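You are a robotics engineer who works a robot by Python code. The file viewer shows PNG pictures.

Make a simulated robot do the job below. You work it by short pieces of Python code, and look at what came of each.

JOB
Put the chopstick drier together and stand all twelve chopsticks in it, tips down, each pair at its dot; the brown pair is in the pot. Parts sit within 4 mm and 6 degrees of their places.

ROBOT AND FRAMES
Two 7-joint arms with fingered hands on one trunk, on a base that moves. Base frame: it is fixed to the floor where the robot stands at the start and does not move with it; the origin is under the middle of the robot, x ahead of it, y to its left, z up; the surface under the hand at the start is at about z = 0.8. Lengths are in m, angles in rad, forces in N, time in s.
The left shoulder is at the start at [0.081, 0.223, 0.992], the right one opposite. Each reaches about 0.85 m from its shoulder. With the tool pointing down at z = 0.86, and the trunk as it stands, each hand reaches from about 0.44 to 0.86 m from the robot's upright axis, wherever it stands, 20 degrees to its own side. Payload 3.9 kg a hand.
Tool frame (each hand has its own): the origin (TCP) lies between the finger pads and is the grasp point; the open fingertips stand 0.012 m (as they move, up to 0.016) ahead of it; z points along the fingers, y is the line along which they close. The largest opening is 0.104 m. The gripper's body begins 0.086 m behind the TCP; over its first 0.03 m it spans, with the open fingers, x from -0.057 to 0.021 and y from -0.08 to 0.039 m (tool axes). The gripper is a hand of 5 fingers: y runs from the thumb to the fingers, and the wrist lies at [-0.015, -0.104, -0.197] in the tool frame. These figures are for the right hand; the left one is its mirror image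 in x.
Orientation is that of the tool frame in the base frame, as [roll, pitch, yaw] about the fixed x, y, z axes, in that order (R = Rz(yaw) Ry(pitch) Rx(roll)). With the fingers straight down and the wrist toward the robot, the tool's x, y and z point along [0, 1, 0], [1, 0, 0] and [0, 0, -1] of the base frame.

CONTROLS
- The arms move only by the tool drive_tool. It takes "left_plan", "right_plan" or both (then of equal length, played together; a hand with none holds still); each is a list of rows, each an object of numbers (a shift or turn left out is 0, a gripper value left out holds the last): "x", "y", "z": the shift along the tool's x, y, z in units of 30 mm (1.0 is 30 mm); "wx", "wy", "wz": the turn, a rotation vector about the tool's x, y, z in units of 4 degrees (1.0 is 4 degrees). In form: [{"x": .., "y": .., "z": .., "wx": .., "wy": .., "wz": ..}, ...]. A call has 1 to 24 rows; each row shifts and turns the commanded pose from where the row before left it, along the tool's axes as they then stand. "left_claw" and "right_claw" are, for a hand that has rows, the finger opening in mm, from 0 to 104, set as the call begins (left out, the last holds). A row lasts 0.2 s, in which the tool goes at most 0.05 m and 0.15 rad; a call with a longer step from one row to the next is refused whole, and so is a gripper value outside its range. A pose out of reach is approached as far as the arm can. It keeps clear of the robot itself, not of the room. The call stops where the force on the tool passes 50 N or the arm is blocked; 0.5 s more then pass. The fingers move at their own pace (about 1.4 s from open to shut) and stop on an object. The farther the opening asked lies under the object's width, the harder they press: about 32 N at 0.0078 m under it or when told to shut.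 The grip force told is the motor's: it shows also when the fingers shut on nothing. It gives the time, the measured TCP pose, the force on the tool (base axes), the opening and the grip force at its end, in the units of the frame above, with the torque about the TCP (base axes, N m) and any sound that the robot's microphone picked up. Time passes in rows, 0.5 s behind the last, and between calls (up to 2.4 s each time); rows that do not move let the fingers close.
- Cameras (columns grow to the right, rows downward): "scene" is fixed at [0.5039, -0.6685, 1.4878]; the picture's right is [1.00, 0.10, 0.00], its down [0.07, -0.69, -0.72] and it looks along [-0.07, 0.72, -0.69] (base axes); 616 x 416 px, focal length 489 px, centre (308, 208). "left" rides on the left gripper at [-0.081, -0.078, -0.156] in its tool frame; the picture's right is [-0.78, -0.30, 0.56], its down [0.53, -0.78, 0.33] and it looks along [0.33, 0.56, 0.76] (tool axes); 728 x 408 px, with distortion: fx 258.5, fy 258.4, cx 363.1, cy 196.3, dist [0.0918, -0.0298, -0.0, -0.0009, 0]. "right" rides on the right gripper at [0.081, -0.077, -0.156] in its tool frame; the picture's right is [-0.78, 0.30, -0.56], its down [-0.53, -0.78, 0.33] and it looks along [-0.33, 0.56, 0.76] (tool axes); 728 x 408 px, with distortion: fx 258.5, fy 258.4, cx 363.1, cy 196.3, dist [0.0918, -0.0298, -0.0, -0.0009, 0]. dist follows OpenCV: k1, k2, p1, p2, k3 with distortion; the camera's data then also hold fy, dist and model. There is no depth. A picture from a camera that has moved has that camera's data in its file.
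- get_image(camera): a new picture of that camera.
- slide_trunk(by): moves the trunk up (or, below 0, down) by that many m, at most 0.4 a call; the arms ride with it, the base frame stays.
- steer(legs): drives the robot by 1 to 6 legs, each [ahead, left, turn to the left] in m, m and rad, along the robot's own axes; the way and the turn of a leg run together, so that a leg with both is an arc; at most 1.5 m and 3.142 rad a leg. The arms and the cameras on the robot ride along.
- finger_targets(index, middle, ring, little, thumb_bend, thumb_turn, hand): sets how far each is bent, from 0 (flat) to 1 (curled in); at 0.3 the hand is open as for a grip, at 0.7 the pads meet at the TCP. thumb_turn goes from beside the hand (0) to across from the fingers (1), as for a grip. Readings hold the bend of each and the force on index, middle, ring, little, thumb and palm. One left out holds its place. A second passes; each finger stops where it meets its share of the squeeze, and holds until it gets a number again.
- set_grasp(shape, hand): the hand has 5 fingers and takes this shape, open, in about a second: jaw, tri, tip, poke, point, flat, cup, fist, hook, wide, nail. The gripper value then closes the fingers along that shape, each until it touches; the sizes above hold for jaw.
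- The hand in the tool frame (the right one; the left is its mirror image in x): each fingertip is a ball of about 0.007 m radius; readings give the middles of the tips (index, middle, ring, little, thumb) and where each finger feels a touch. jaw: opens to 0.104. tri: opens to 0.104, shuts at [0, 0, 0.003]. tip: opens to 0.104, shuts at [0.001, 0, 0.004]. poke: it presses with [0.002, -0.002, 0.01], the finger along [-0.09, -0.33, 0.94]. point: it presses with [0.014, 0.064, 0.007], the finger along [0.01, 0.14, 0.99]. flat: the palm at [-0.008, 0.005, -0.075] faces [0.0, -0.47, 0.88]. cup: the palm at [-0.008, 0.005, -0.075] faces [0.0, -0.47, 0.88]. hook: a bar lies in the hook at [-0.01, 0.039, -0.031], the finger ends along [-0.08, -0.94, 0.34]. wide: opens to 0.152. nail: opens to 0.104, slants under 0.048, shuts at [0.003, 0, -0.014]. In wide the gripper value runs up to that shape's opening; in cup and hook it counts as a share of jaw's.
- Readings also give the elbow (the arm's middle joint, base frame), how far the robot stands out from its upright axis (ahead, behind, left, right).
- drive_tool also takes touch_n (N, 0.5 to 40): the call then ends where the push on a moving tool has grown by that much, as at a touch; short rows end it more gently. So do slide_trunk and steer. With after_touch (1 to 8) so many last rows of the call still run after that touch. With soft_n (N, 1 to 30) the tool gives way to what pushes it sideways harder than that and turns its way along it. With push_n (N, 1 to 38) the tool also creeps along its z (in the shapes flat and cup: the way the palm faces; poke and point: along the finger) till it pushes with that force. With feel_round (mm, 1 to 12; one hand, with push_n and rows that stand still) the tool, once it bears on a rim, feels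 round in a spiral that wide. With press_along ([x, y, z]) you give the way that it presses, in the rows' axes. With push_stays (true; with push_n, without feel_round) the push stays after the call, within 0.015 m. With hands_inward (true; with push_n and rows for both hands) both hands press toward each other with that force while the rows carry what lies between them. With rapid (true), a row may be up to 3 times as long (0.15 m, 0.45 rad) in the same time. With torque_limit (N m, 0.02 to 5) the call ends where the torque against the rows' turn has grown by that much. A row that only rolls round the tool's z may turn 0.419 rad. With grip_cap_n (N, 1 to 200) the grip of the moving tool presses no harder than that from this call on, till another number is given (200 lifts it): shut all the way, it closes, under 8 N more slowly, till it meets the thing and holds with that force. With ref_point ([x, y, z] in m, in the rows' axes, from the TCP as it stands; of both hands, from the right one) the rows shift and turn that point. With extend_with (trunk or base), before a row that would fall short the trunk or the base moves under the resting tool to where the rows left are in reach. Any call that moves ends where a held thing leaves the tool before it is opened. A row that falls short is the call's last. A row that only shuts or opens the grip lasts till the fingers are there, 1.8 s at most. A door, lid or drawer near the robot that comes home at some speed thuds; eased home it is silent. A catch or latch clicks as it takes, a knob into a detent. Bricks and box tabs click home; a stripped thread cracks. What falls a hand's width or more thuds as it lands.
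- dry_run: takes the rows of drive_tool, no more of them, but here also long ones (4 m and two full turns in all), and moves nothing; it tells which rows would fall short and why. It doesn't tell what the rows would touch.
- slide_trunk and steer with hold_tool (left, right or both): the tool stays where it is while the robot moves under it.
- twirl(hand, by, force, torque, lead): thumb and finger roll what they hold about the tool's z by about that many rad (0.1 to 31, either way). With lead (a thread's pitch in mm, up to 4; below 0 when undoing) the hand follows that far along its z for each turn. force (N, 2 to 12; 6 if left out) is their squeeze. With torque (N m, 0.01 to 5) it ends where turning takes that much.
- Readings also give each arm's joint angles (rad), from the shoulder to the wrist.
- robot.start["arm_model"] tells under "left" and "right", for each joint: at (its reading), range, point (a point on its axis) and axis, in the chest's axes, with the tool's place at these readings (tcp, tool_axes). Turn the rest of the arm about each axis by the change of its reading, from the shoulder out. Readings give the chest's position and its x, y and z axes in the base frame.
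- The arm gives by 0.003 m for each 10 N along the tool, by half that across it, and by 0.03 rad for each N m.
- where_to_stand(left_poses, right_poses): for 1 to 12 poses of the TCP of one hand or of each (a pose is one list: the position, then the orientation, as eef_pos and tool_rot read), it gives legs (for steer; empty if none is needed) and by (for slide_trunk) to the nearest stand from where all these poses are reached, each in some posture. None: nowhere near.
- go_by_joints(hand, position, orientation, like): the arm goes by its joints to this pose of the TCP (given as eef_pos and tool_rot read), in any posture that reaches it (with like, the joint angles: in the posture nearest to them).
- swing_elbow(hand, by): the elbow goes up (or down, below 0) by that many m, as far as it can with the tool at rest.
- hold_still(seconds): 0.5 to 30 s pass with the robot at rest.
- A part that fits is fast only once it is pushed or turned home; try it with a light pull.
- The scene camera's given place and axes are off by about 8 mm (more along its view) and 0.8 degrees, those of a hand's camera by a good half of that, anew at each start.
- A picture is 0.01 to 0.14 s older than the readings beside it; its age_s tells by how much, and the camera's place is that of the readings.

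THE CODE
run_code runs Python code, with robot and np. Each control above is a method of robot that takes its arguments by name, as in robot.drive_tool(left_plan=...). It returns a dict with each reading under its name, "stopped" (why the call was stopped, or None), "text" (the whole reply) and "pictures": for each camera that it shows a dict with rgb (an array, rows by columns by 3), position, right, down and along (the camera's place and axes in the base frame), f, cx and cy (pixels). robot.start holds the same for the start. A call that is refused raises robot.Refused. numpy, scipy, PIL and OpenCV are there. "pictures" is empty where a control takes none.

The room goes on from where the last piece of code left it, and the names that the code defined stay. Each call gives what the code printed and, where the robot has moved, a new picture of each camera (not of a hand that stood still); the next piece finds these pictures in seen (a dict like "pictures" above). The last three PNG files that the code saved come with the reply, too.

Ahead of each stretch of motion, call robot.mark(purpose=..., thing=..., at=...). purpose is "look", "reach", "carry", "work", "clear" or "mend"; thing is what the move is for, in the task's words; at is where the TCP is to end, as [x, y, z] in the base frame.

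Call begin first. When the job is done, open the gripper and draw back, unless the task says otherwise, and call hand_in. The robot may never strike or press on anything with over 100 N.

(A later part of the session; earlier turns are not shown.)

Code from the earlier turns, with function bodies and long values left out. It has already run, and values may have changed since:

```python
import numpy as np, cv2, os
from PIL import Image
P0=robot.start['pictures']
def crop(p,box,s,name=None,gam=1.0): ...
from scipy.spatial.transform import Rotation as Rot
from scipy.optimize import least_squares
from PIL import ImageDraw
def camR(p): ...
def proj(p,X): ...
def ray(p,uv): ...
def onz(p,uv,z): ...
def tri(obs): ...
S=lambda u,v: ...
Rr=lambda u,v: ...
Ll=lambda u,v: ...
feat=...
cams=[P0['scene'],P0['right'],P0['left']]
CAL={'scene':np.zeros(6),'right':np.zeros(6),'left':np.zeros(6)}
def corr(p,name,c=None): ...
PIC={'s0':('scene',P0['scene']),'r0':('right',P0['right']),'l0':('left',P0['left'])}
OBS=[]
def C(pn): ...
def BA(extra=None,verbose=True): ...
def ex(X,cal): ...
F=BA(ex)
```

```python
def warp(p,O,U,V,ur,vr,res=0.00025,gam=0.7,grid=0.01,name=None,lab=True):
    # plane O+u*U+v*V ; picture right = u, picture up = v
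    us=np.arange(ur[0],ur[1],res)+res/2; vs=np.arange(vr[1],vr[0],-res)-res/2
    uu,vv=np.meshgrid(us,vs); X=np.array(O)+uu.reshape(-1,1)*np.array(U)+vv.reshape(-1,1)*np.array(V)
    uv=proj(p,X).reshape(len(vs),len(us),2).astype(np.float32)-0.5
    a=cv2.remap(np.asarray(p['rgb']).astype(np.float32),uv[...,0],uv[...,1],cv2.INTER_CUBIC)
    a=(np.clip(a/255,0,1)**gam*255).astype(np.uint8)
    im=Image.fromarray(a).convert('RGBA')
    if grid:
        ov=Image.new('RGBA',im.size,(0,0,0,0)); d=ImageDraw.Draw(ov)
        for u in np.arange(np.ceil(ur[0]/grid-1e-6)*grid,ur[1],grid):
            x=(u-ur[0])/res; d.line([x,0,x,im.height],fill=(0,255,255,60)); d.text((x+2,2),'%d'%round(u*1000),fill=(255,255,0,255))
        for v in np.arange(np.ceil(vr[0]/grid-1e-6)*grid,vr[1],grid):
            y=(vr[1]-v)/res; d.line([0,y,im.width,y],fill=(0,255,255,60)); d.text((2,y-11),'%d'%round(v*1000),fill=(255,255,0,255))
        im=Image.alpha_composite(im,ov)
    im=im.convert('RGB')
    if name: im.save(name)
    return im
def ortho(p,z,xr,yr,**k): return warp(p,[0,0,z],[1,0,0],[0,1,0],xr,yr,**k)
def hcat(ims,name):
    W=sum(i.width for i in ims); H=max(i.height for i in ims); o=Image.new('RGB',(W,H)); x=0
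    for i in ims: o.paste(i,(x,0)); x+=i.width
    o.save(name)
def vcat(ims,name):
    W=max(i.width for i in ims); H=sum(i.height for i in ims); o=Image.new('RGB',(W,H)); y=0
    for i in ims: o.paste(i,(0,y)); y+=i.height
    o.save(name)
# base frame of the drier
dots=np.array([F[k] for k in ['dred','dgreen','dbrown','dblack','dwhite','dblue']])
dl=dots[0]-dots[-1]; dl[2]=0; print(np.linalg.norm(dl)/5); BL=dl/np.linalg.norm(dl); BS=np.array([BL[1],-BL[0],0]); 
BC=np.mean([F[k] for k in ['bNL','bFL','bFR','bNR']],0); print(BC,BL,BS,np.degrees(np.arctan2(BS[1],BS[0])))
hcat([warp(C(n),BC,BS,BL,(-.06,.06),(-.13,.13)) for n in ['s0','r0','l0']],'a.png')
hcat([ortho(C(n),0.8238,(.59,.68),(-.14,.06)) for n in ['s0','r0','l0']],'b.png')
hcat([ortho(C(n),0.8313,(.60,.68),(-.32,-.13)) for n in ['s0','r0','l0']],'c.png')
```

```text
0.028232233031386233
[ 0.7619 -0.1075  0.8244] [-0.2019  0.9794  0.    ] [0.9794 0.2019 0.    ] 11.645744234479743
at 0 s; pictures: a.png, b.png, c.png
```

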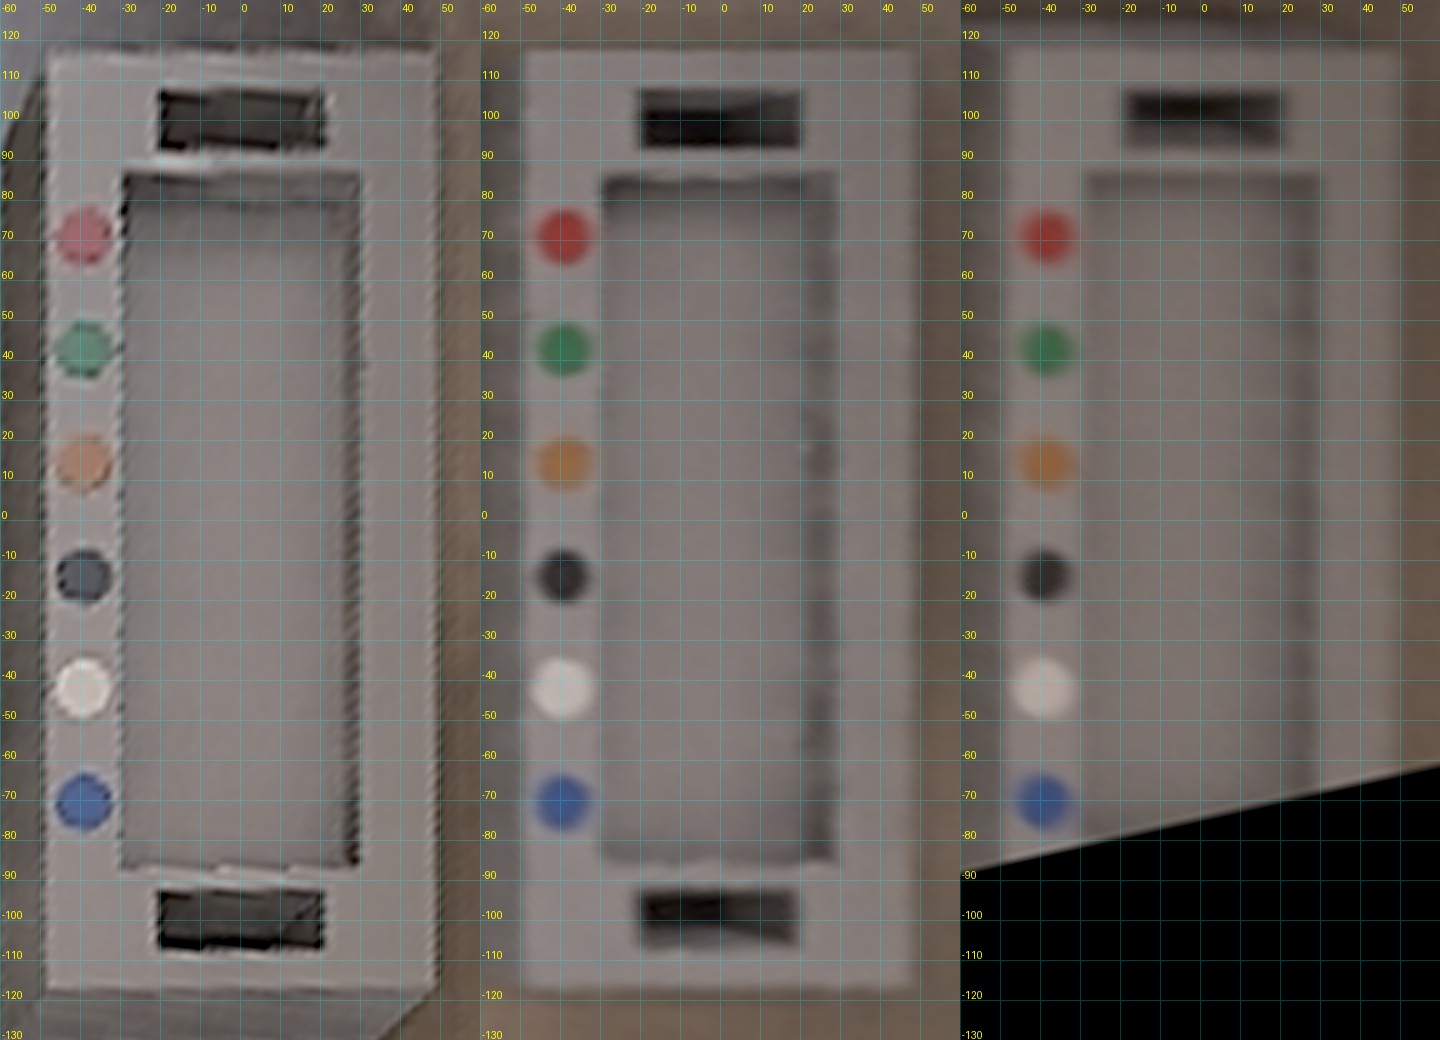

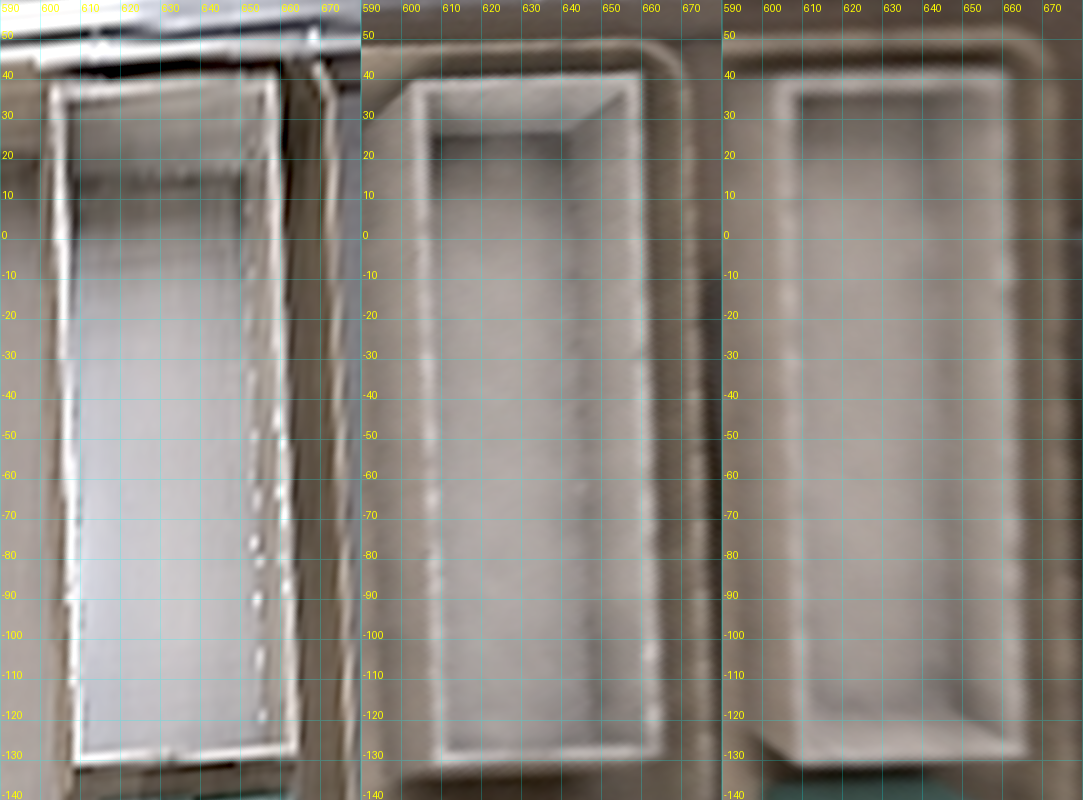

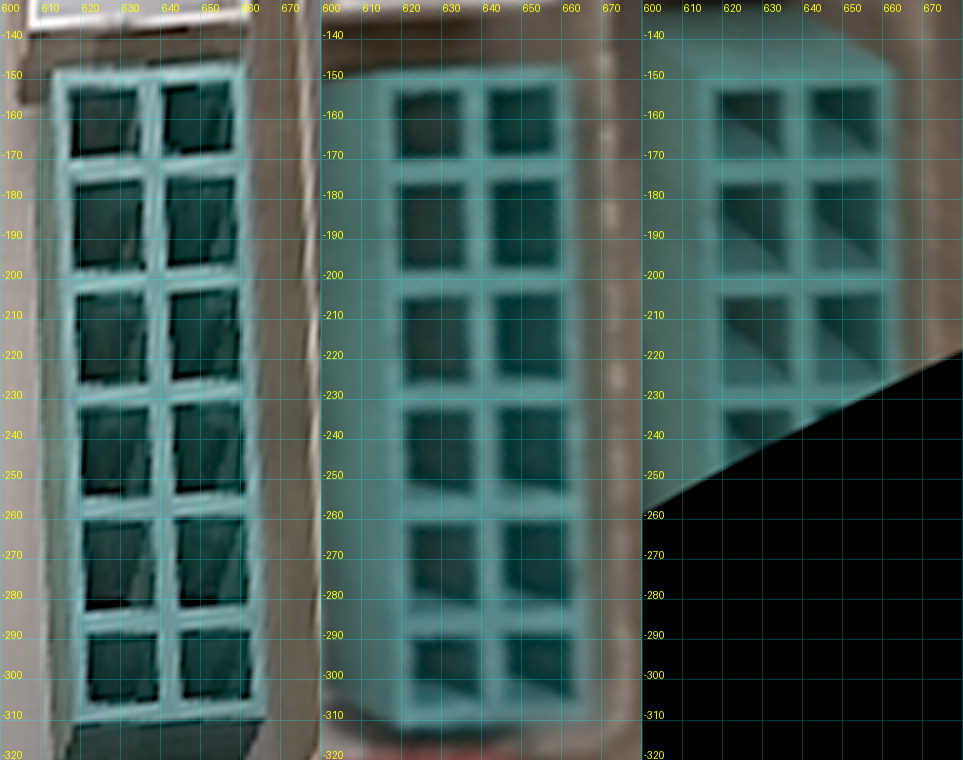

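```python
Sa=lambda u,v:np.array([215+u/7,290+v/7]); Rb=lambda u,v:np.array([190+u/6,180+v/6])
for k,a,b in [('p2 body near,-y',Sa(408,168),Rb(432,722)),('p2 body near,+y',Sa(408,113),Rb(368,697)),('p2 body far,-y',Sa(992,197),Rb(666,210)),('p2 body far,+y',Sa(992,143),Rb(622,190)),
  ('p2 hole',Sa(330,168),Rb(343,792)),('p1 hole',Sa(350,27),Rb(165,729)),('p1 body far -y',Sa(992,56),Rb(545,140)),
  ('rest a',Sa(736,422),Rb(613,480)),('rest b',Sa(943,430),Rb(681,335)),('pin1 near',Sa(152,378),Rb(366,1022)),('pin1 far',Sa(497,390),Rb(524,675)),('pin2 far',Sa(1188,520),Rb(790,217)),('pin2 near',Sa(835,497),Rb(688,430))]:
    print(k,*tri([(C('s0'),a),(C('r0'),b)]))
vcat([ortho(C(n),0.8505,(.33,.60),(-.30,-.18),res=.0002) for n in ['s0','r0']],'a.png')
vcat([ortho(C(n),0.812,(.33,.60),(-.34,-.27),res=.0002,gam=.55) for n in ['s0','r0']],'b.png')
```

```text
p2 body near,-y [ 0.4128 -0.2739  0.8569] [-0.8075  0.1523  0.0411 -0.6352]
p2 body near,+y [ 0.4118 -0.2599  0.8568] [-0.0882  0.0174  0.0043 -0.0678]
p2 body far,-y [ 0.5383 -0.2671  0.8557] [ 0.7529 -0.3816 -0.0929  0.879 ]
p2 body far,+y [ 0.5374 -0.2544  0.8562] [ 0.3726 -0.1938 -0.0455  0.427 ]
p2 hole [ 0.3956 -0.2673  0.8446] [ 0.1358 -0.0203 -0.0058  0.1008]
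p1 hole [ 0.3944 -0.2303  0.8442] [ 0.2876 -0.0503 -0.0115  0.2013]
p1 body far -y [ 0.5375 -0.232   0.8568] [ 0.8472 -0.4652 -0.1028  0.9435]
rest a [ 0.4867 -0.2982  0.8074] [ 0.1583 -0.0517 -0.0146  0.1701]
rest b [ 0.5309 -0.2966  0.8087] [-0.0092  0.0039  0.0011 -0.0111]
pin1 near [ 0.3609 -0.3024  0.8117] [ 0.4618 -0.0222 -0.0151  0.332 ]
pin1 far [ 0.4347 -0.2987  0.8127] [-0.0895  0.0192  0.0058 -0.082 ]
pin2 far [ 0.5829 -0.3111  0.8059] [-0.3079  0.1593  0.0465 -0.4308]
pin2 near [ 0.5091 -0.3119  0.8043] [ 0.1964 -0.0709 -0.0209  0.2287]
at 0 s; pictures: a.png, b.png
```

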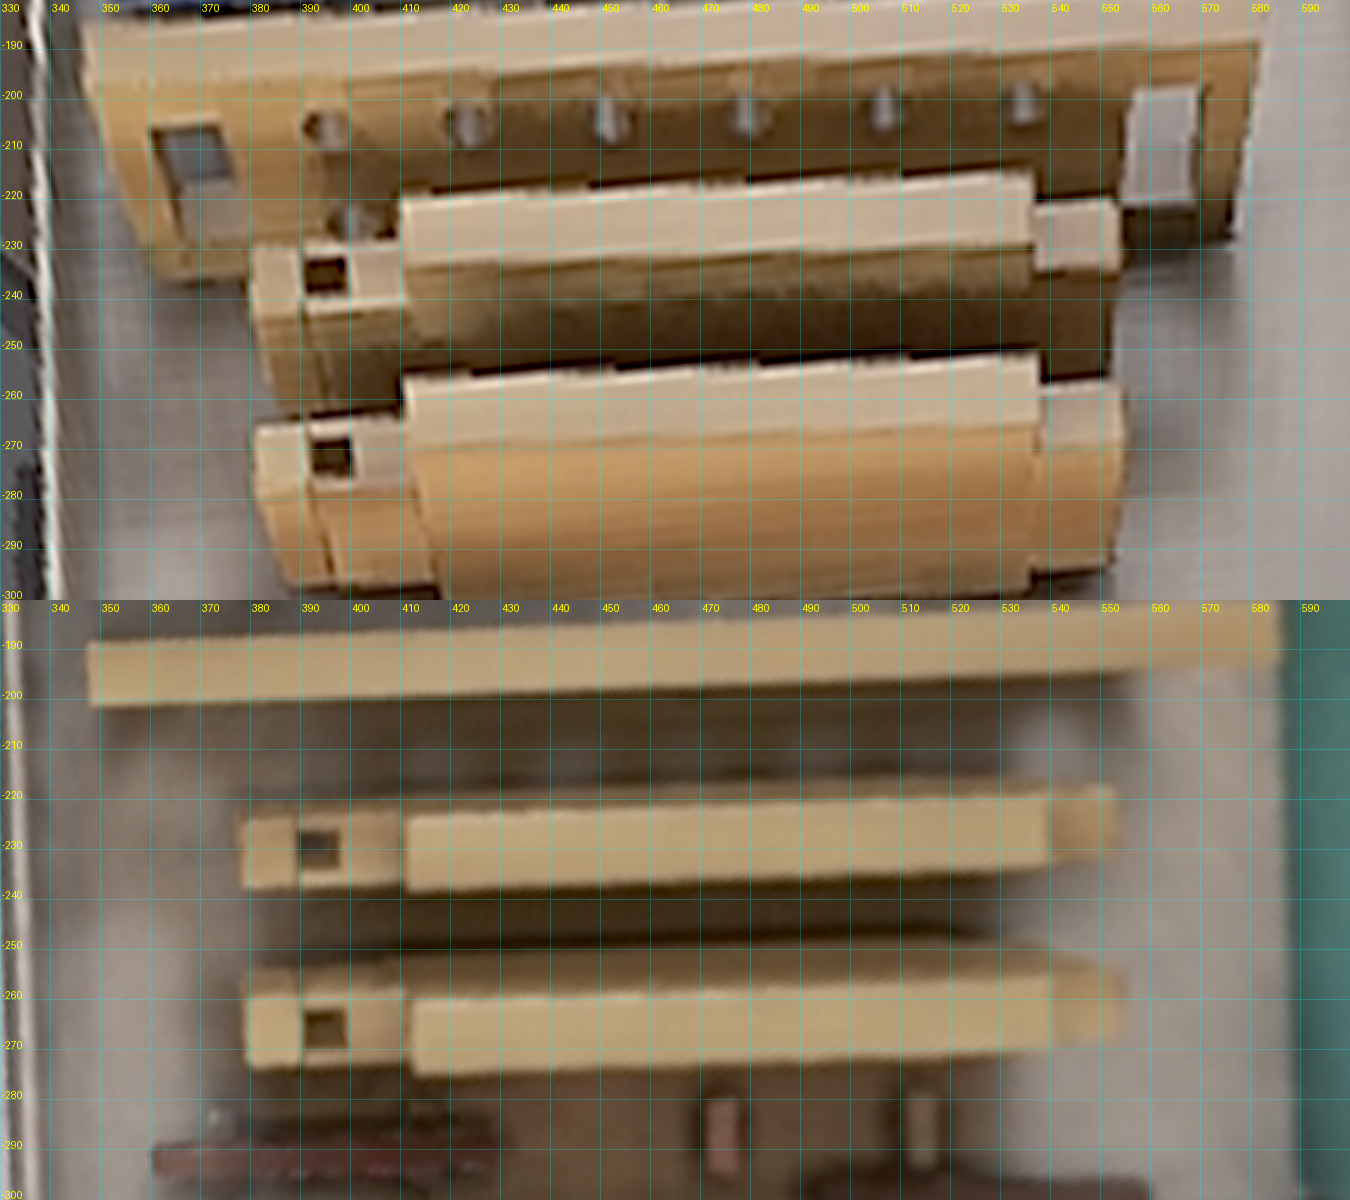

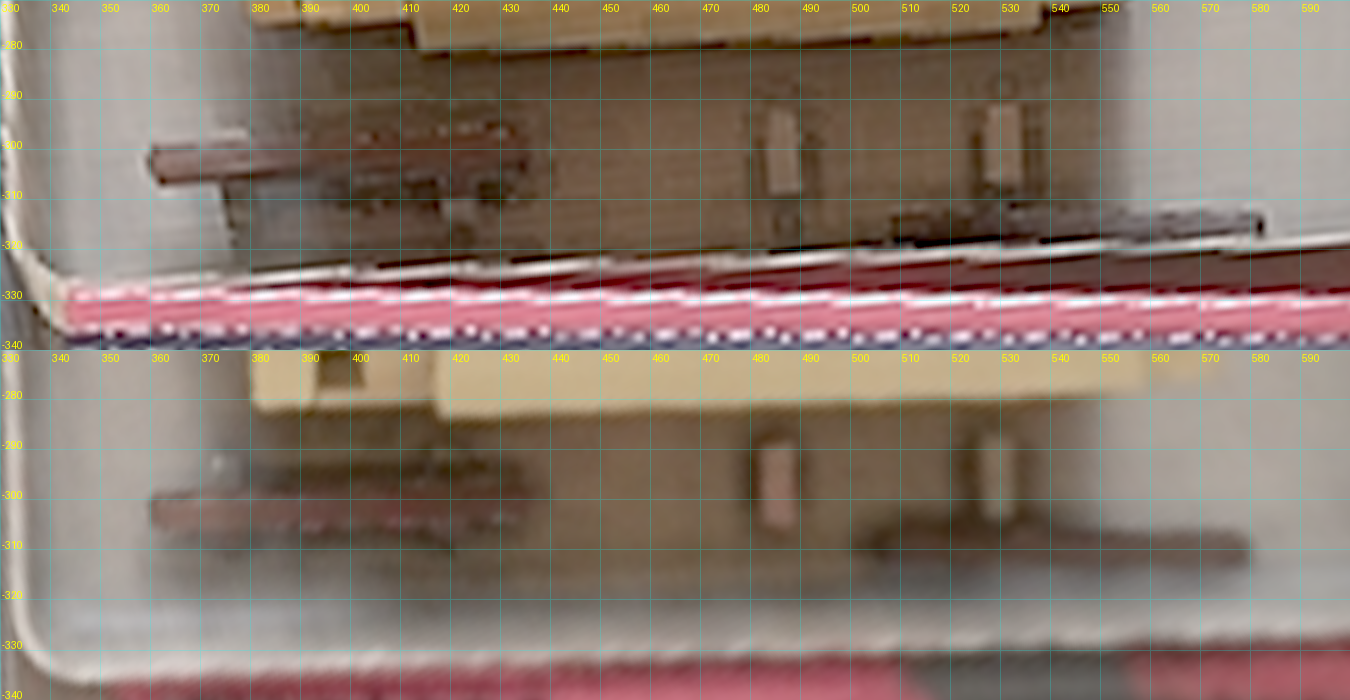

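```python
crop(P0['scene'],(380,180,480,400),6,None,0.6).save('a.png')
crop(P0['right'],(90,0,370,230),5,'b.png',0.6)
crop(P0['left'],(0,60,540,408),2.6,'c.png',0.6)
```

```text
at 0 s; pictures: a.png, b.png, c.png
```

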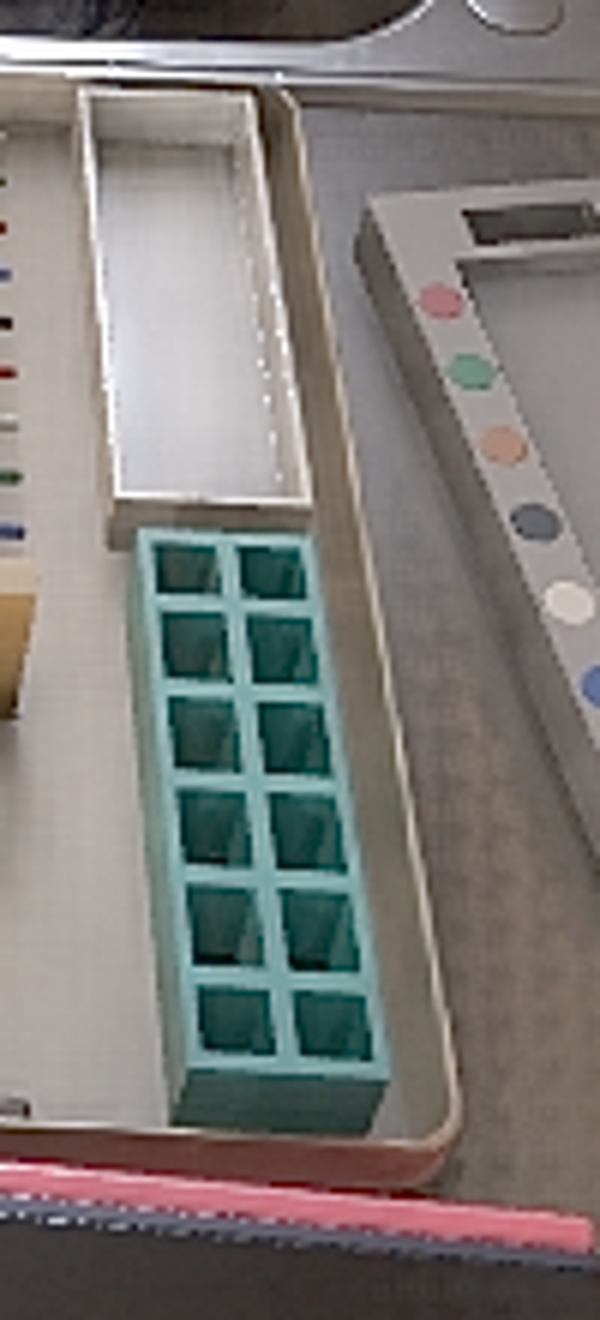

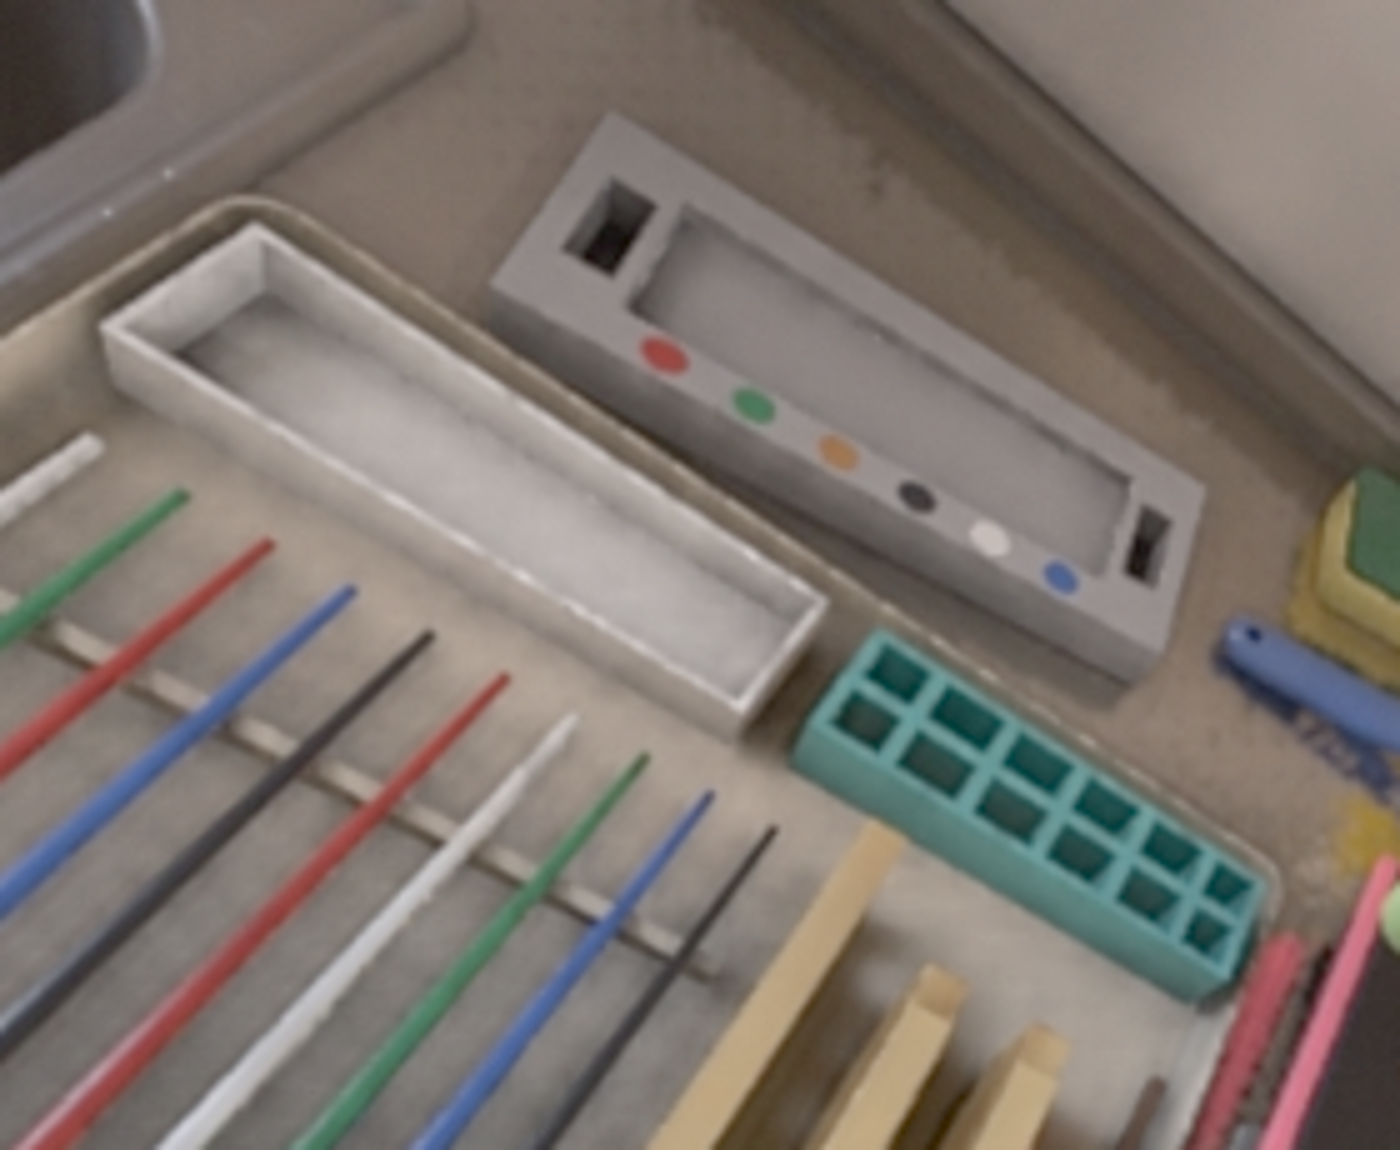

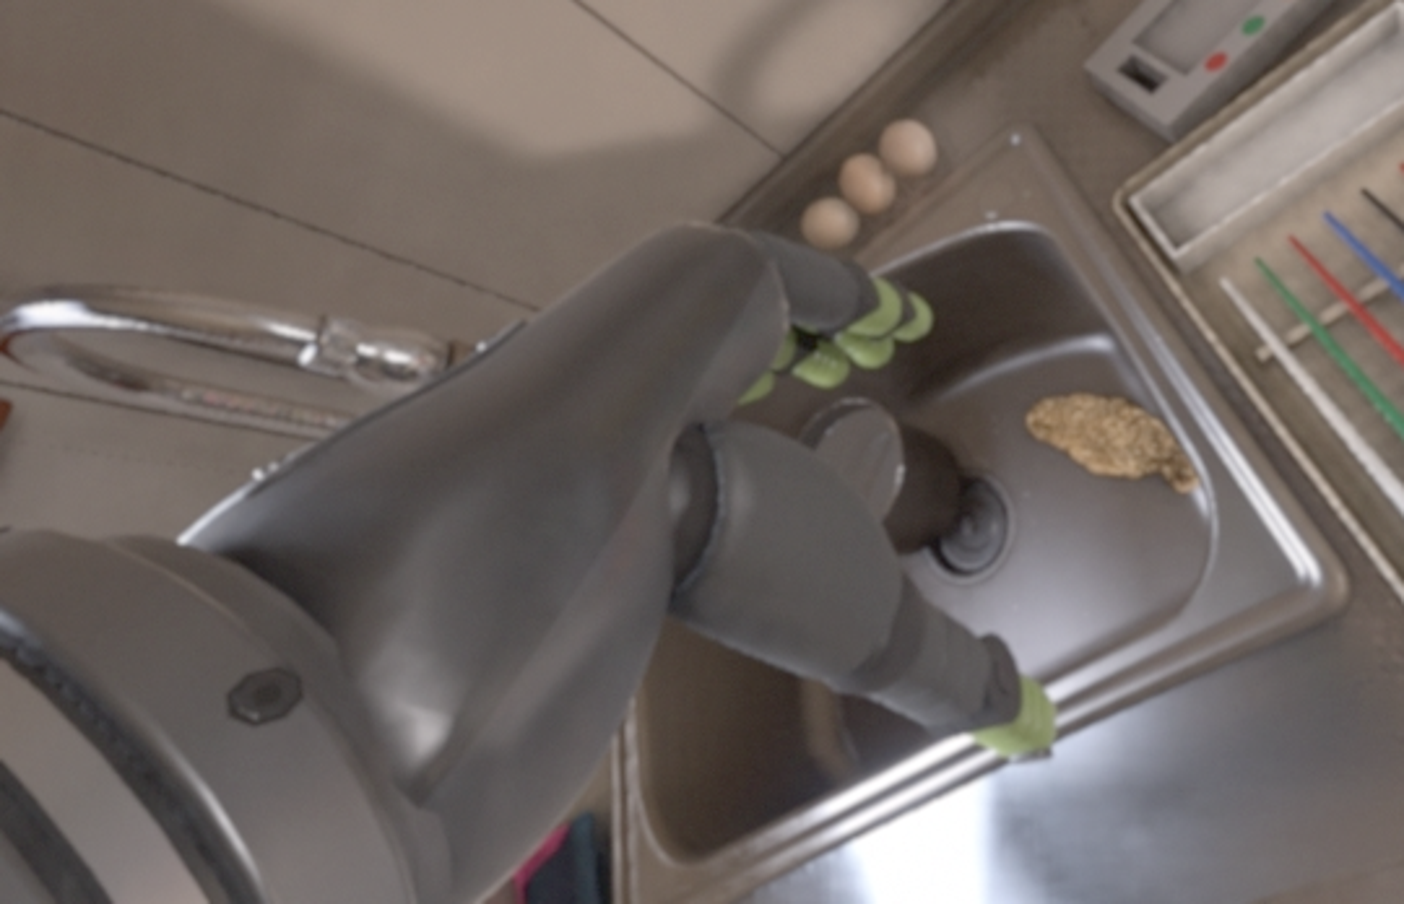

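```python
AM=robot.start['arm_model']
ST=robot.start
def RT(rpy): return Rot.from_euler('xyz',rpy).as_matrix()
def rpy(R): return Rot.from_matrix(R).as_euler('xyz')
def chest(st): 
    M=np.array(st['chest axes'],float).T; U,_,Vt=np.linalg.svd(M); return np.array(st['chest position']),U@Vt
def fk(h,q,st=None,full=False):
    m=AM[h]; cp,cR=chest(st or ST)
    R=np.eye(3); t=np.zeros(3); pts=[]
    for i in range(7):
        a=np.array(m['axis'][i]); a=a/np.linalg.norm(a); p=np.array(m['point'][i])
        pts.append(cp+cR@(R@p+t))
        Ri=Rot.from_rotvec(a*(q[i]-m['at'][i])).as_matrix()
        t=t+R@(p-Ri@p); R=R@Ri
    P=cp+cR@(R@np.array(m['tcp'])+t); RR=cR@R@np.array(m['tool_axes']).T
    return (P,RR,pts) if full else (P,RR)
for h in ['left','right']:
    P,R,pts=fk(h,ST[h+'_joint angles'],full=True); print(h,P,rpy(R),pts[1],pts[3],pts[5])
def ik(h,P,R,q0,st=None,w=0.02,elz=None):
    lo,hi=np.array(AM[h]['range']).T
    def f(q):
        p,r,pts=fk(h,q,st,True)
        e=[(p-P)*10,Rot.from_matrix(r@R.T).as_rotvec()*2,(q-q0)*w]
        if elz is not None: e.append([(pts[3][2]-elz)*0.3])
        return np.concatenate(e)
    r=least_squares(f,np.clip(q0,lo+.021,hi-.021),bounds=(lo+.02,hi-.02))
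    p,rr,pts=fk(h,r.x,st,True)
    return r.x,np.linalg.norm(p-P),np.linalg.norm(Rot.from_matrix(rr@R.T).as_rotvec()),pts[3],pts[5]
def frame(y,z):
    z=np.array(z,float); z/=np.linalg.norm(z); y=np.array(y,float); y-=z*(y@z); y/=np.linalg.norm(y); return np.c_[np.cross(y,z),y,z]
UP=np.array([0,0,1.]); 
def Rz(d): return Rot.from_euler('z',d,degrees=True).as_matrix()
TX=Rz(1.8)@np.array([1,0,0.]); TY=Rz(1.8)@np.array([0,1,0.])
def s_(d): return np.sin(np.radians(d))
def c_(d): return np.cos(np.radians(d))
def follow(h,poses,q=None,st=None,n=8):
    q=np.array((st or ST)[h+'_joint angles']) if q is None else q
    P,R=fk(h,q,st)
    for name,P2,R2 in poses:
        rv=Rot.from_matrix(R2@R.T).as_rotvec(); worst=0
        for s in np.linspace(0,1,n+1)[1:]:
            q,ep,er,el,wr=ik(h,P+(np.array(P2)-P)*s,Rot.from_rotvec(rv*s).as_matrix()@R,q,st); worst=max(worst,ep+er*.1)
        print('%-14s'%name,np.round(q,2),'err %.3f %.3f worst %.3f'%(ep,er,worst),'elbow',np.round(el,2),'wrist',np.round(wr,2),'turn %d'%np.degrees(np.linalg.norm(rv)))
        P,R=np.array(P2),R2
    return q
t=15
pk=lambda t,s=1:frame(s*TY,s_(t)*TX-c_(t)*UP)
def stand(t,a,s=1):
    d=Rz(a)@BS; return frame(-s*np.cross(UP,d),c_(t)*d-s_(t)*UP)
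ML=BC+.1*BL; MR=BC-.1*BL
follow('right',[('tray',[.607,-.045,.82],frame(TX,-UP)),('tray place',BC-.026*BS+.01*UP,frame(BS,-UP)),('grid',[.64,-.228,.83],frame(TX,-UP)),
 ('post',[.44,-.267,.848],pk(15)),('postL',ML-.02*BS+.1*UP,stand(15,0)),('post',[.44,-.23,.848],pk(15)),('postR',MR-.02*BS+.1*UP,stand(15,0)),
 ('plate',[.465,-.19,.85],pk(0)),('plate pl',BC-.02*BS+.135*UP,frame(-UP,BS)),('pin',[.37,-.3,.815],pk(30)),('pinL',ML-.05*BS+.14*UP,Rz(10)@pk(30)),
 ('chop',[.36,-.16,.815],pk(40)),('chop in',BC-.07*BL+.24*UP,stand(40,0)),('chop',[.36,.017,.815],pk(40)),('chop in',BC+.07*BL+.24*UP,stand(40,0))]);
print()
follow('left',[('chop',[.36,.017,.815],pk(40,-1)),('chop in',BC-.07*BL+.24*UP,stand(40,-12,-1)),('chop',[.36,-.16,.815],pk(40,-1)),('chop in',BC+.07*BL+.24*UP,stand(40,-12,-1))]);
```

```text
left [0.4491 0.1207 1.0414] [-3.1403  0.0007  1.5725] [0.0815 0.2227 0.9921] [0.3462 0.3948 1.0817] [0.3447 0.1357 1.2388]
right [ 0.4409 -0.2712  1.0735] [-3.1411 -0.0006  1.5726] [ 0.0815 -0.2234  0.9922] [ 0.1047 -0.4708  1.2066] [ 0.3366 -0.2865  1.2707]
tray           [-1.13  2.55  1.39  1.83  1.06 -1.12  1.35] err 0.028 0.136 worst 0.041 elbow [ 0.36 -0.39  1.04] wrist [ 0.48 -0.12  1.01] turn 1
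tray place     [-1.13  2.55  1.35  1.39  1.3  -0.8   0.76] err 0.037 0.157 worst 0.052 elbow [ 0.36 -0.39  1.04] wrist [ 0.59 -0.19  1.02] turn 9
grid           [-1.08  2.32  1.34  1.65  1.23 -1.07  0.92] err 0.000 0.000 worst 0.038 elbow [ 0.31 -0.45  1.04] wrist [ 0.54 -0.25  1.03] turn 9
post           [-1.1   1.75  1.5   2.05  2.09 -1.12 -1.1 ] err 0.000 0.000 worst 0.000 elbow [ 0.16 -0.54  1.01] wrist [ 0.41 -0.37  1.04] turn 90
postL          [-1.13  2.55  1.38  1.84  0.42 -1.25  2.98] err 0.083 0.429 worst 0.126 elbow [ 0.36 -0.39  1.04] wrist [ 0.48 -0.12  1.01] turn 173
post           [-0.41  1.94  0.68  2.1  -0.88  0.84  2.  ] err 0.000 0.000 worst 0.066 elbow [ 0.17 -0.52  1.09] wrist [ 0.41 -0.34  1.04] turn 173
postR          [-1.13  2.55  1.3   1.57  0.42 -1.33  2.98] err 0.013 0.137 worst 0.027 elbow [ 0.36 -0.39  1.04] wrist [ 0.55 -0.16  1.  ] turn 173
plate          [-0.91  2.12  1.22  1.85 -0.85  1.1   2.18] err 0.000 0.000 worst 0.008 elbow [ 0.26 -0.49  1.06] wrist [ 0.48 -0.29  1.05] turn 172
plate pl       [-1.13  2.55  1.51  1.59 -2.15  0.97  0.99] err 0.007 0.032 worst 0.011 elbow [ 0.36 -0.39  1.04] wrist [ 0.54 -0.15  1.06] turn 125
pin            [-1.13  1.31  1.42  2.37 -1.15  0.92  1.77] err 0.000 0.000 worst 0.000 elbow [ 0.02 -0.55  0.98] wrist [ 0.29 -0.41  0.99] turn 109
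pinL           [-1.09  2.55  1.57  1.4  -1.08  0.8   1.91] err 0.042 0.188 worst 0.061 elbow [ 0.36 -0.39  1.06] wrist [ 0.57 -0.19  1.11] turn 9
chop           [-1.13  1.7   1.32  2.49 -1.53  0.63  2.25] err 0.031 0.169 worst 0.048 elbow [ 0.14 -0.55  1.  ] wrist [ 0.31 -0.29  0.98] turn 14
chop in        [-0.99  2.55  1.57  1.46  0.79 -1.38  2.45] err 0.041 0.213 worst 0.063 elbow [ 0.35 -0.39  1.08] wrist [ 0.55 -0.17  1.15] turn 173
chop           [-1.13  2.55  1.36  2.49  0.76 -0.92  0.37] err 0.019 0.105 worst 0.030 elbow [ 0.36 -0.39  1.04] wrist [ 0.29 -0.1   0.99] turn 173
chop in        [-0.99  2.55  1.57  1.68  0.8  -1.31  2.61] err 0.088 0.437 worst 0.132 elbow [ 0.35 -0.39  1.08] wrist [ 0.5  -0.13  1.14] turn 173

chop           [ 2.07  0.56 -1.79  2.49  0.84 -1.03  0.44] err 0.027 0.124 worst 0.040 elbow [0.36 0.38 1.06] wrist [0.28 0.09 0.99] turn 95
chop in        [ 2.15 -0.38 -1.57  0.6   0.77 -1.48  2.63] err 0.068 0.361 worst 0.104 elbow [0.36 0.08 1.09] wrist [ 0.54 -0.16  1.15] turn 178
chop           [ 2.41 -0.16 -1.95  2.19  0.71 -0.99  1.09] err 0.000 0.000 worst 0.056 elbow [0.35 0.15 1.16] wrist [ 0.24 -0.06  0.98] turn 178
chop in        [ 2.17 -0.38 -1.56  0.43  0.77 -1.66  2.49] err 0.012 0.067 worst 0.019 elbow [0.36 0.08 1.09] wrist [ 0.57 -0.12  1.17] turn 178
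at 0 s; pictures: none, as the robot has not moved
```

```python
qn=np.array([2.0,0.6,-1.2,1.9,1.4,-1.4,1.0])
q,*e=ik('right',np.array([.607,-.045,.9]),frame(TX,-UP),qn,w=.001); print(q,e)
qA=q
seq=[('tray',[.607,-.045,.82],frame(TX,-UP)),('tray place',BC-.026*BS+.01*UP,frame(BS,-UP)),('grid',[.64,-.228,.83],frame(TX,-UP))]
q=follow('right',seq,q)
def allik(h,P,R,n=25,st=None,seed=0):
    rng=np.random.default_rng(seed); lo,hi=np.array(AM[h]['range']).T; out=[]
    for i in range(n):
        q0=np.r_[rng.uniform(.8,2.6),rng.uniform(0,1.3),rng.uniform(-2,-.3),1.6,rng.uniform(-2.8,2.8),rng.uniform(-2,2),rng.uniform(-3,3)]
        q,ep,er,el,wr=ik(h,np.array(P),R,q0,st,w=.001)
        if ep<.001 and er<.005: out.append((q,el,wr))
    return out
def scan(h,name,P,R,st=None):
    o=allik(h,P,R,14,st); print(name,len(o))
    for q,el,wr in sorted(o,key=lambda a:(a[0][5]>0,a[1][2]))[::2]: print('    ',np.round(q,2),np.round(el,2),np.round(wr,2))
scan('right','post',[.44,-.267,.848],pk(15))
scan('right','postL',ML-.02*BS+.1*UP,stand(15,0))
scan('right','postR',MR-.02*BS+.1*UP,stand(15,0))
scan('right','plate pl',BC-.02*BS+.135*UP,frame(-UP,BS))
scan('right','chop',[.36,-.16,.815],pk(40))
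scan('right','chop',[.36,.017,.815],pk(40))
scan('right','chop in',BC+.07*BL+.24*UP,stand(40,0))
```

```text
[ 1.9659  0.4125 -1.435   1.6226  1.1171 -1.5037  1.1645] [np.float64(1.6517324424404024e-08), np.float64(1.2537172496702413e-07), array([ 0.3859, -0.3366,  1.0388]), array([ 0.5031, -0.0633,  1.0972])]
tray           [ 1.84  0.43 -1.51  1.67  0.98 -1.41  1.24] err 0.000 0.000 worst 0.000 elbow [ 0.39 -0.34  1.  ] wrist [ 0.5  -0.06  1.02] turn 0
tray place     [ 1.83  0.38 -1.44  1.07  1.2  -1.12  0.55] err 0.000 0.000 worst 0.000 elbow [ 0.39 -0.33  1.  ] wrist [ 0.64 -0.15  1.03] turn 9
grid           [ 1.82  0.83 -1.46  1.65  1.11 -1.23  0.84] err 0.000 0.000 worst 0.000 elbow [ 0.32 -0.45  0.99] wrist [ 0.54 -0.25  1.03] turn 9
post 11
     [ 1.57  1.37 -1.12  2.05  2.02 -1.2  -1.05] [ 0.16 -0.54  0.98] [ 0.41 -0.37  1.04]
     [ 1.72  1.39 -1.29  2.05  2.04 -1.17 -1.07] [ 0.16 -0.54  0.99] [ 0.41 -0.37  1.04]
     [-0.04  2.24  0.07  2.05  2.84 -0.7  -1.73] [ 0.16 -0.48  1.18] [ 0.41 -0.37  1.04]
     [ 1.66  1.38 -1.22  2.05 -1.11  1.19  2.08] [ 0.16 -0.54  0.99] [ 0.41 -0.37  1.04]
     [ 1.9   1.39 -1.48  2.05 -1.08  1.14  2.06] [ 0.16 -0.54  1.  ] [ 0.41 -0.37  1.04]
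     [ 2.01  1.39 -1.6   2.05 -1.06  1.13  2.04] [ 0.16 -0.54  1.01] [ 0.41 -0.37  1.04]
postL 14
     [ 1.03 -0.38 -0.44  1.39 -1.01 -1.33  2.2 ] [ 0.31 -0.09  0.79] [0.51 0.05 0.96]
     [ 1.46  0.04 -1.17  1.39 -0.27 -1.72  2.72] [ 0.39 -0.22  0.88] [0.51 0.05 0.96]
     [ 1.7   0.1  -1.5   1.39  0.07 -1.75  2.98] [ 0.41 -0.24  0.95] [0.51 0.05 0.96]
     [ 2.4  -0.26 -2.55  1.39  1.09 -1.27 -2.6 ] [ 0.35 -0.13  1.15] [0.51 0.05 0.96]
     [ 1.44  0.03 -1.14  1.39  2.84  1.72 -0.45] [ 0.39 -0.22  0.88] [0.51 0.05 0.96]
     [ 1.86  0.09 -1.72  1.39 -2.84  1.72  0.02] [ 0.41 -0.23  1.  ] [0.51 0.05 0.96]
     [ 2.2  -0.05 -2.2   1.39 -2.38  1.52  0.35] [ 0.39 -0.19  1.1 ] [0.51 0.05 0.96]
postR 14
     [ 1.13  0.24 -0.53  1.56 -0.43 -1.33  2.26] [ 0.34 -0.29  0.8 ] [ 0.55 -0.15  0.96]
     [ 1.38  0.49 -1.01  1.56 -0.14 -1.43  2.63] [ 0.36 -0.36  0.88] [ 0.55 -0.15  0.96]
     [ 1.58  0.56 -1.31  1.56  0.02 -1.45  2.83] [ 0.36 -0.38  0.93] [ 0.55 -0.15  0.96]
     [ 2.36  0.28 -2.55  1.56  0.64 -1.17 -2.65] [ 0.36 -0.3   1.14] [ 0.55 -0.15  0.96]
     [ 1.23  0.37 -0.75  1.56  2.84  1.39 -0.71] [ 0.35 -0.33  0.83] [ 0.55 -0.15  0.96]
     [ 1.96  0.55 -1.87  1.56 -2.84  1.39  0.04] [ 0.37 -0.38  1.03] [ 0.55 -0.15  0.96]
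     [ 2.22  0.43 -2.28  1.56 -2.64  1.28  0.3 ] [ 0.37 -0.35  1.1 ] [ 0.55 -0.15  0.96]
plate pl 12
     [ 1.22 -0.29  0.05  1.55 -0.13 -1.6   2.98] [ 0.35 -0.13  0.83] [ 0.55 -0.14  1.06]
     [ 2.29  0.49 -2.03  1.55  1.15 -0.78 -1.99] [ 0.35 -0.36  1.12] [ 0.55 -0.14  1.06]
     [ 2.45  0.39 -2.31  1.55  1.25 -0.6  -1.87] [ 0.34 -0.33  1.16] [ 0.55 -0.14  1.06]
     [ 1.62  0.47 -1.03  1.55 -2.4   1.31  0.73] [ 0.38 -0.36  0.94] [ 0.55 -0.14  1.06]
     [ 2.02  0.56 -1.63  1.55 -2.14  1.01  1.  ] [ 0.37 -0.38  1.05] [ 0.55 -0.14  1.06]
     [ 2.19  0.53 -1.88  1.55 -2.05  0.87  1.1 ] [ 0.36 -0.37  1.09] [ 0.55 -0.14  1.06]
chop 0
chop 0
chop in 12
     [ 1.71 -0.38 -0.26  0.93 -0.64 -1.72  1.82] [ 0.38 -0.1   0.98] [0.57 0.03 1.18]
     [ 1.99 -0.05 -1.14  0.93  0.38 -1.78  2.29] [ 0.4  -0.19  1.05] [0.57 0.03 1.18]
     [ 2.34 -0.03 -1.88  0.93  1.14 -1.52  2.56] [ 0.37 -0.19  1.15] [0.57 0.03 1.18]
     [ 1.77 -0.24 -0.55  0.93  2.84  1.8  -1.17] [ 0.4  -0.13  0.99] [0.57 0.03 1.18]
     [ 2.22 -0.01 -1.62  0.93 -2.25  1.64 -0.65] [ 0.38 -0.2   1.12] [0.57 0.03 1.18]
     [ 2.33 -0.03 -1.86  0.93 -2.02  1.53 -0.58] [ 0.37 -0.2   1.14] [0.57 0.03 1.18]
at 0 s; pictures: none, as the robot has not moved
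```

```python
def pose6(P,R): return [float(v) for v in np.r_[P,rpy(R)]]
poses={'tray':([.607,-.045,.82],frame(TX,-UP)),'tray place':(BC-.026*BS+.01*UP,frame(BS,-UP)),
 'post':([.44,-.267,.848],pk(15)),'postL':(ML-.02*BS+.1*UP,stand(15,0)),'postR':(MR-.02*BS+.1*UP,stand(15,0)),
 'plate pl':(BC-.02*BS+.135*UP,frame(-UP,BS)),'pin':([.37,-.3,.815],pk(30)),'pinL':(ML-.05*BS+.14*UP,Rz(10)@pk(30)),
 'chopR':([.36,-.16,.815],pk(35)),'chopL':([.36,.017,.815],pk(35)),'chop inL':(BC+.07*BL+.26*UP,stand(35,0)),'chop inR':(BC-.07*BL+.36*UP,stand(35,0))}
for k,(P,R) in poses.items():
    r=robot.where_to_stand(right_poses=[pose6(P,R)]); print(k,r.get('text') if isinstance(r,dict) else r)
r=robot.where_to_stand(right_poses=[pose6(*v) for v in poses.values()]); print(r)
for t in (0,15,25):
  for y in (-.16,-.07,.017):
    r=robot.where_to_stand(right_poses=[pose6([.36,y,.815],pk(t))]); print(t,y,r.get('text'))
```

```text
tray legs: []
by: 0.0
tray place legs: [[0.075, 0.0, 0.0]]
by: 0.0
post legs: []
by: 0.0
postL legs: []
by: 0.0
postR legs: []
by: 0.0
plate pl legs: []
by: 0.0
pin legs: []
by: 0.0
pinL legs: [[0.075, 0.0, 0.0]]
by: 0.0
chopR legs: []
by: 0.1
chopL legs: []
by: 0.1
chop inL legs: [[0.075, 0.075, 0.0]]
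by: 0.0
chop inR legs: [[0.075, 0.0, 0.0], [0.0, 0.0, 0.262]]
by: 0.0
{'stopped': None, 'text': 'legs: [[0.075, 0.075, 0.0], [0.0, 0.0, 0.262]]\nby: 0.2', 'legs': [[0.075, 0.075, 0.0], [0.0, 0.0, 0.262]], 'by': 0.2, 'pictures': {}}
0 -0.16 legs: []
by: 0.0
0 -0.07 legs: []
by: 0.0
0 0.017 legs: []
by: 0.0
15 -0.16 legs: []
by: 0.0
15 -0.07 legs: []
by: 0.0
15 0.017 legs: []
by: 0.0
25 -0.16 legs: []
by: 0.1
25 -0.07 legs: []
by: 0.1
25 0.017 legs: []
by: 0.0
at 0 s; pictures: scene
```

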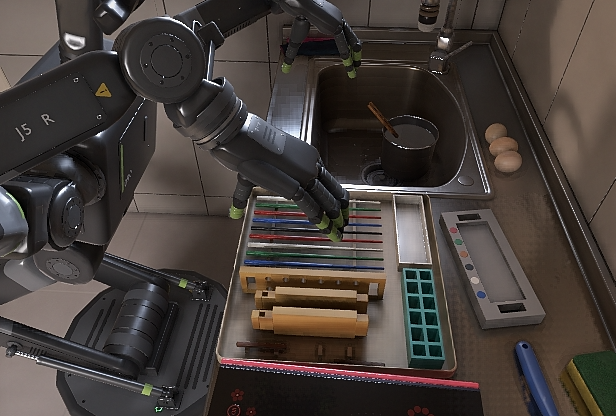

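```python
LOG=[]
def upd(r):
    global ST
    if 'right_eef_pos' in r: ST=r; LOG.append({k:v for k,v in r.items() if k!='pictures'})
    return r
def cur(h): return np.array(ST[h+'_eef_pos'],float),RT(ST[h+'_tool_rot'])
def rows_from(P,R,seq):
    out=[]
    for P2,R2 in seq:
        d=R.T@(np.array(P2)-P)/0.03; w=Rot.from_matrix(R.T@R2).as_rotvec()/np.radians(4)
        out.append(dict(x=float(d[0]),y=float(d[1]),z=float(d[2]),wx=float(w[0]),wy=float(w[1]),wz=float(w[2])))
        P,R=np.array(P2,float),R2
    return out
P,R=cur('right')
r=robot.dry_run(right_plan=rows_from(P,R,[([.607,-.045,.9],frame(TX,-UP)),([.607,-.045,.82],frame(TX,-UP)),(BC-.026*BS+.06*UP,frame(BS,-UP)),(BC-.026*BS+.01*UP,frame(BS,-UP))]))
print(r['text'])
import inspect
print([m for m in dir(robot) if not m.startswith('_')])
```

```text
right hand would fall short: row 1, 2, 3, 4 (row 1: joint 2 at its end (1 is at the shoulder); short by 0.072 m and 0.017 rad; another posture of the arm reaches the last pose; with extend_with the robot looks for a place from which the rows are in reach)
right fingertips at the last pose, as now bent (base frame): [[0.792, -0.095, 0.832], [0.796, -0.111, 0.831], [0.8, -0.128, 0.835], [0.801, -0.143, 0.854], [0.678, -0.124, 0.833]]
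['Refused', 'start']
at 0 s; pictures: scene
```

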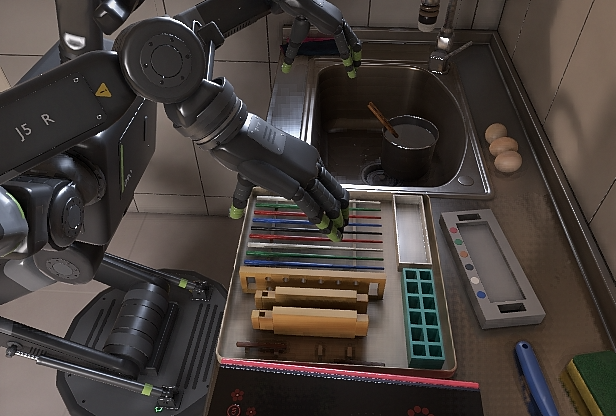

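```python
def show(r,h='right',keys=('eef_pos','tool_rot','force','wrist_torque','opening','grasp_force','finger forces','joint angles','elbow')):
    print('t',r.get('time'),'stopped:',r.get('stopped'))
    for k in keys: print('  ',k,r.get(h+'_'+k))
robot.mark(purpose='reach',thing='drip tray',at=[0.607,-0.045,0.82])
r=upd(robot.slide_trunk(by=0.12)); print(r['text'])
```

```text
time: 2.1
left_eef_pos: [0.4501, 0.12, 1.1608]
left_tool_rot: [-3.138, -0.001, 1.571]
left_force: [0.0, 0.8, -0.3]
left_wrist_torque: [0.01, -0.03, -0.01]
left_opening: 0.1038
left_grasp_force: 0.1
left_shape: jaw
left_bend: [0.3, 0.3, 0.3, 0.3, 0.3, 0.97]
left_finger forces: [0.1, 0.1, 0.0, 0.1, 0.1, 0.1]
left_fingertips: [[-0.0062, 0.0577, 0.0033], [0.011, 0.0588, 0.0046], [0.0281, 0.0596, 0.0003], [0.044, 0.057, -0.0188], [-0.0005, -0.0587, 0.0021]]
left_joint angles: [1.801, 0.55, -0.949, 1.902, 1.258, -2.012, 1.15]
left_elbow: [0.3147, 0.3799, 1.1823]
right_eef_pos: [0.4431, -0.2715, 1.1905]
right_tool_rot: [3.141, -0.003, 1.57]
right_force: [-0.1, -0.1, -0.1]
right_wrist_torque: [0.02, 0.01, 0.02]
right_opening: 0.1036
right_grasp_force: 0.1
right_shape: jaw
right_bend: [0.3, 0.3, 0.3, 0.3, 0.3, 0.97]
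right_finger forces: [0.0, 0.0, 0.1, 0.0, 0.0, 0.0]
right_fingertips: [[0.0056, 0.0586, 0.0031], [-0.0114, 0.0592, 0.004], [-0.0283, 0.0596, -0.0004], [-0.0433, 0.0565, -0.0192], [-0.0006, -0.0592, 0.002]]
right_joint angles: [-0.066, 2.342, 0.583, 1.871, 2.005, -1.107, 0.703]
right_elbow: [0.0828, -0.4502, 1.3585]
trunk travel left (down, up): [-0.245, 0.146]
robot x, y, heading: [-0.0016, 0.0016, 0.001]
stands out: [0.527, 0.396, 0.455, 0.532]
chest position: [-0.006, -0.001, 1.1299]
chest axes: [[0.9968, 0.0001, -0.0794], [0.0, 1.0, 0.0006], [0.0794, -0.0006, 0.9968]]
at 2 s; pictures: scene, right, left
```

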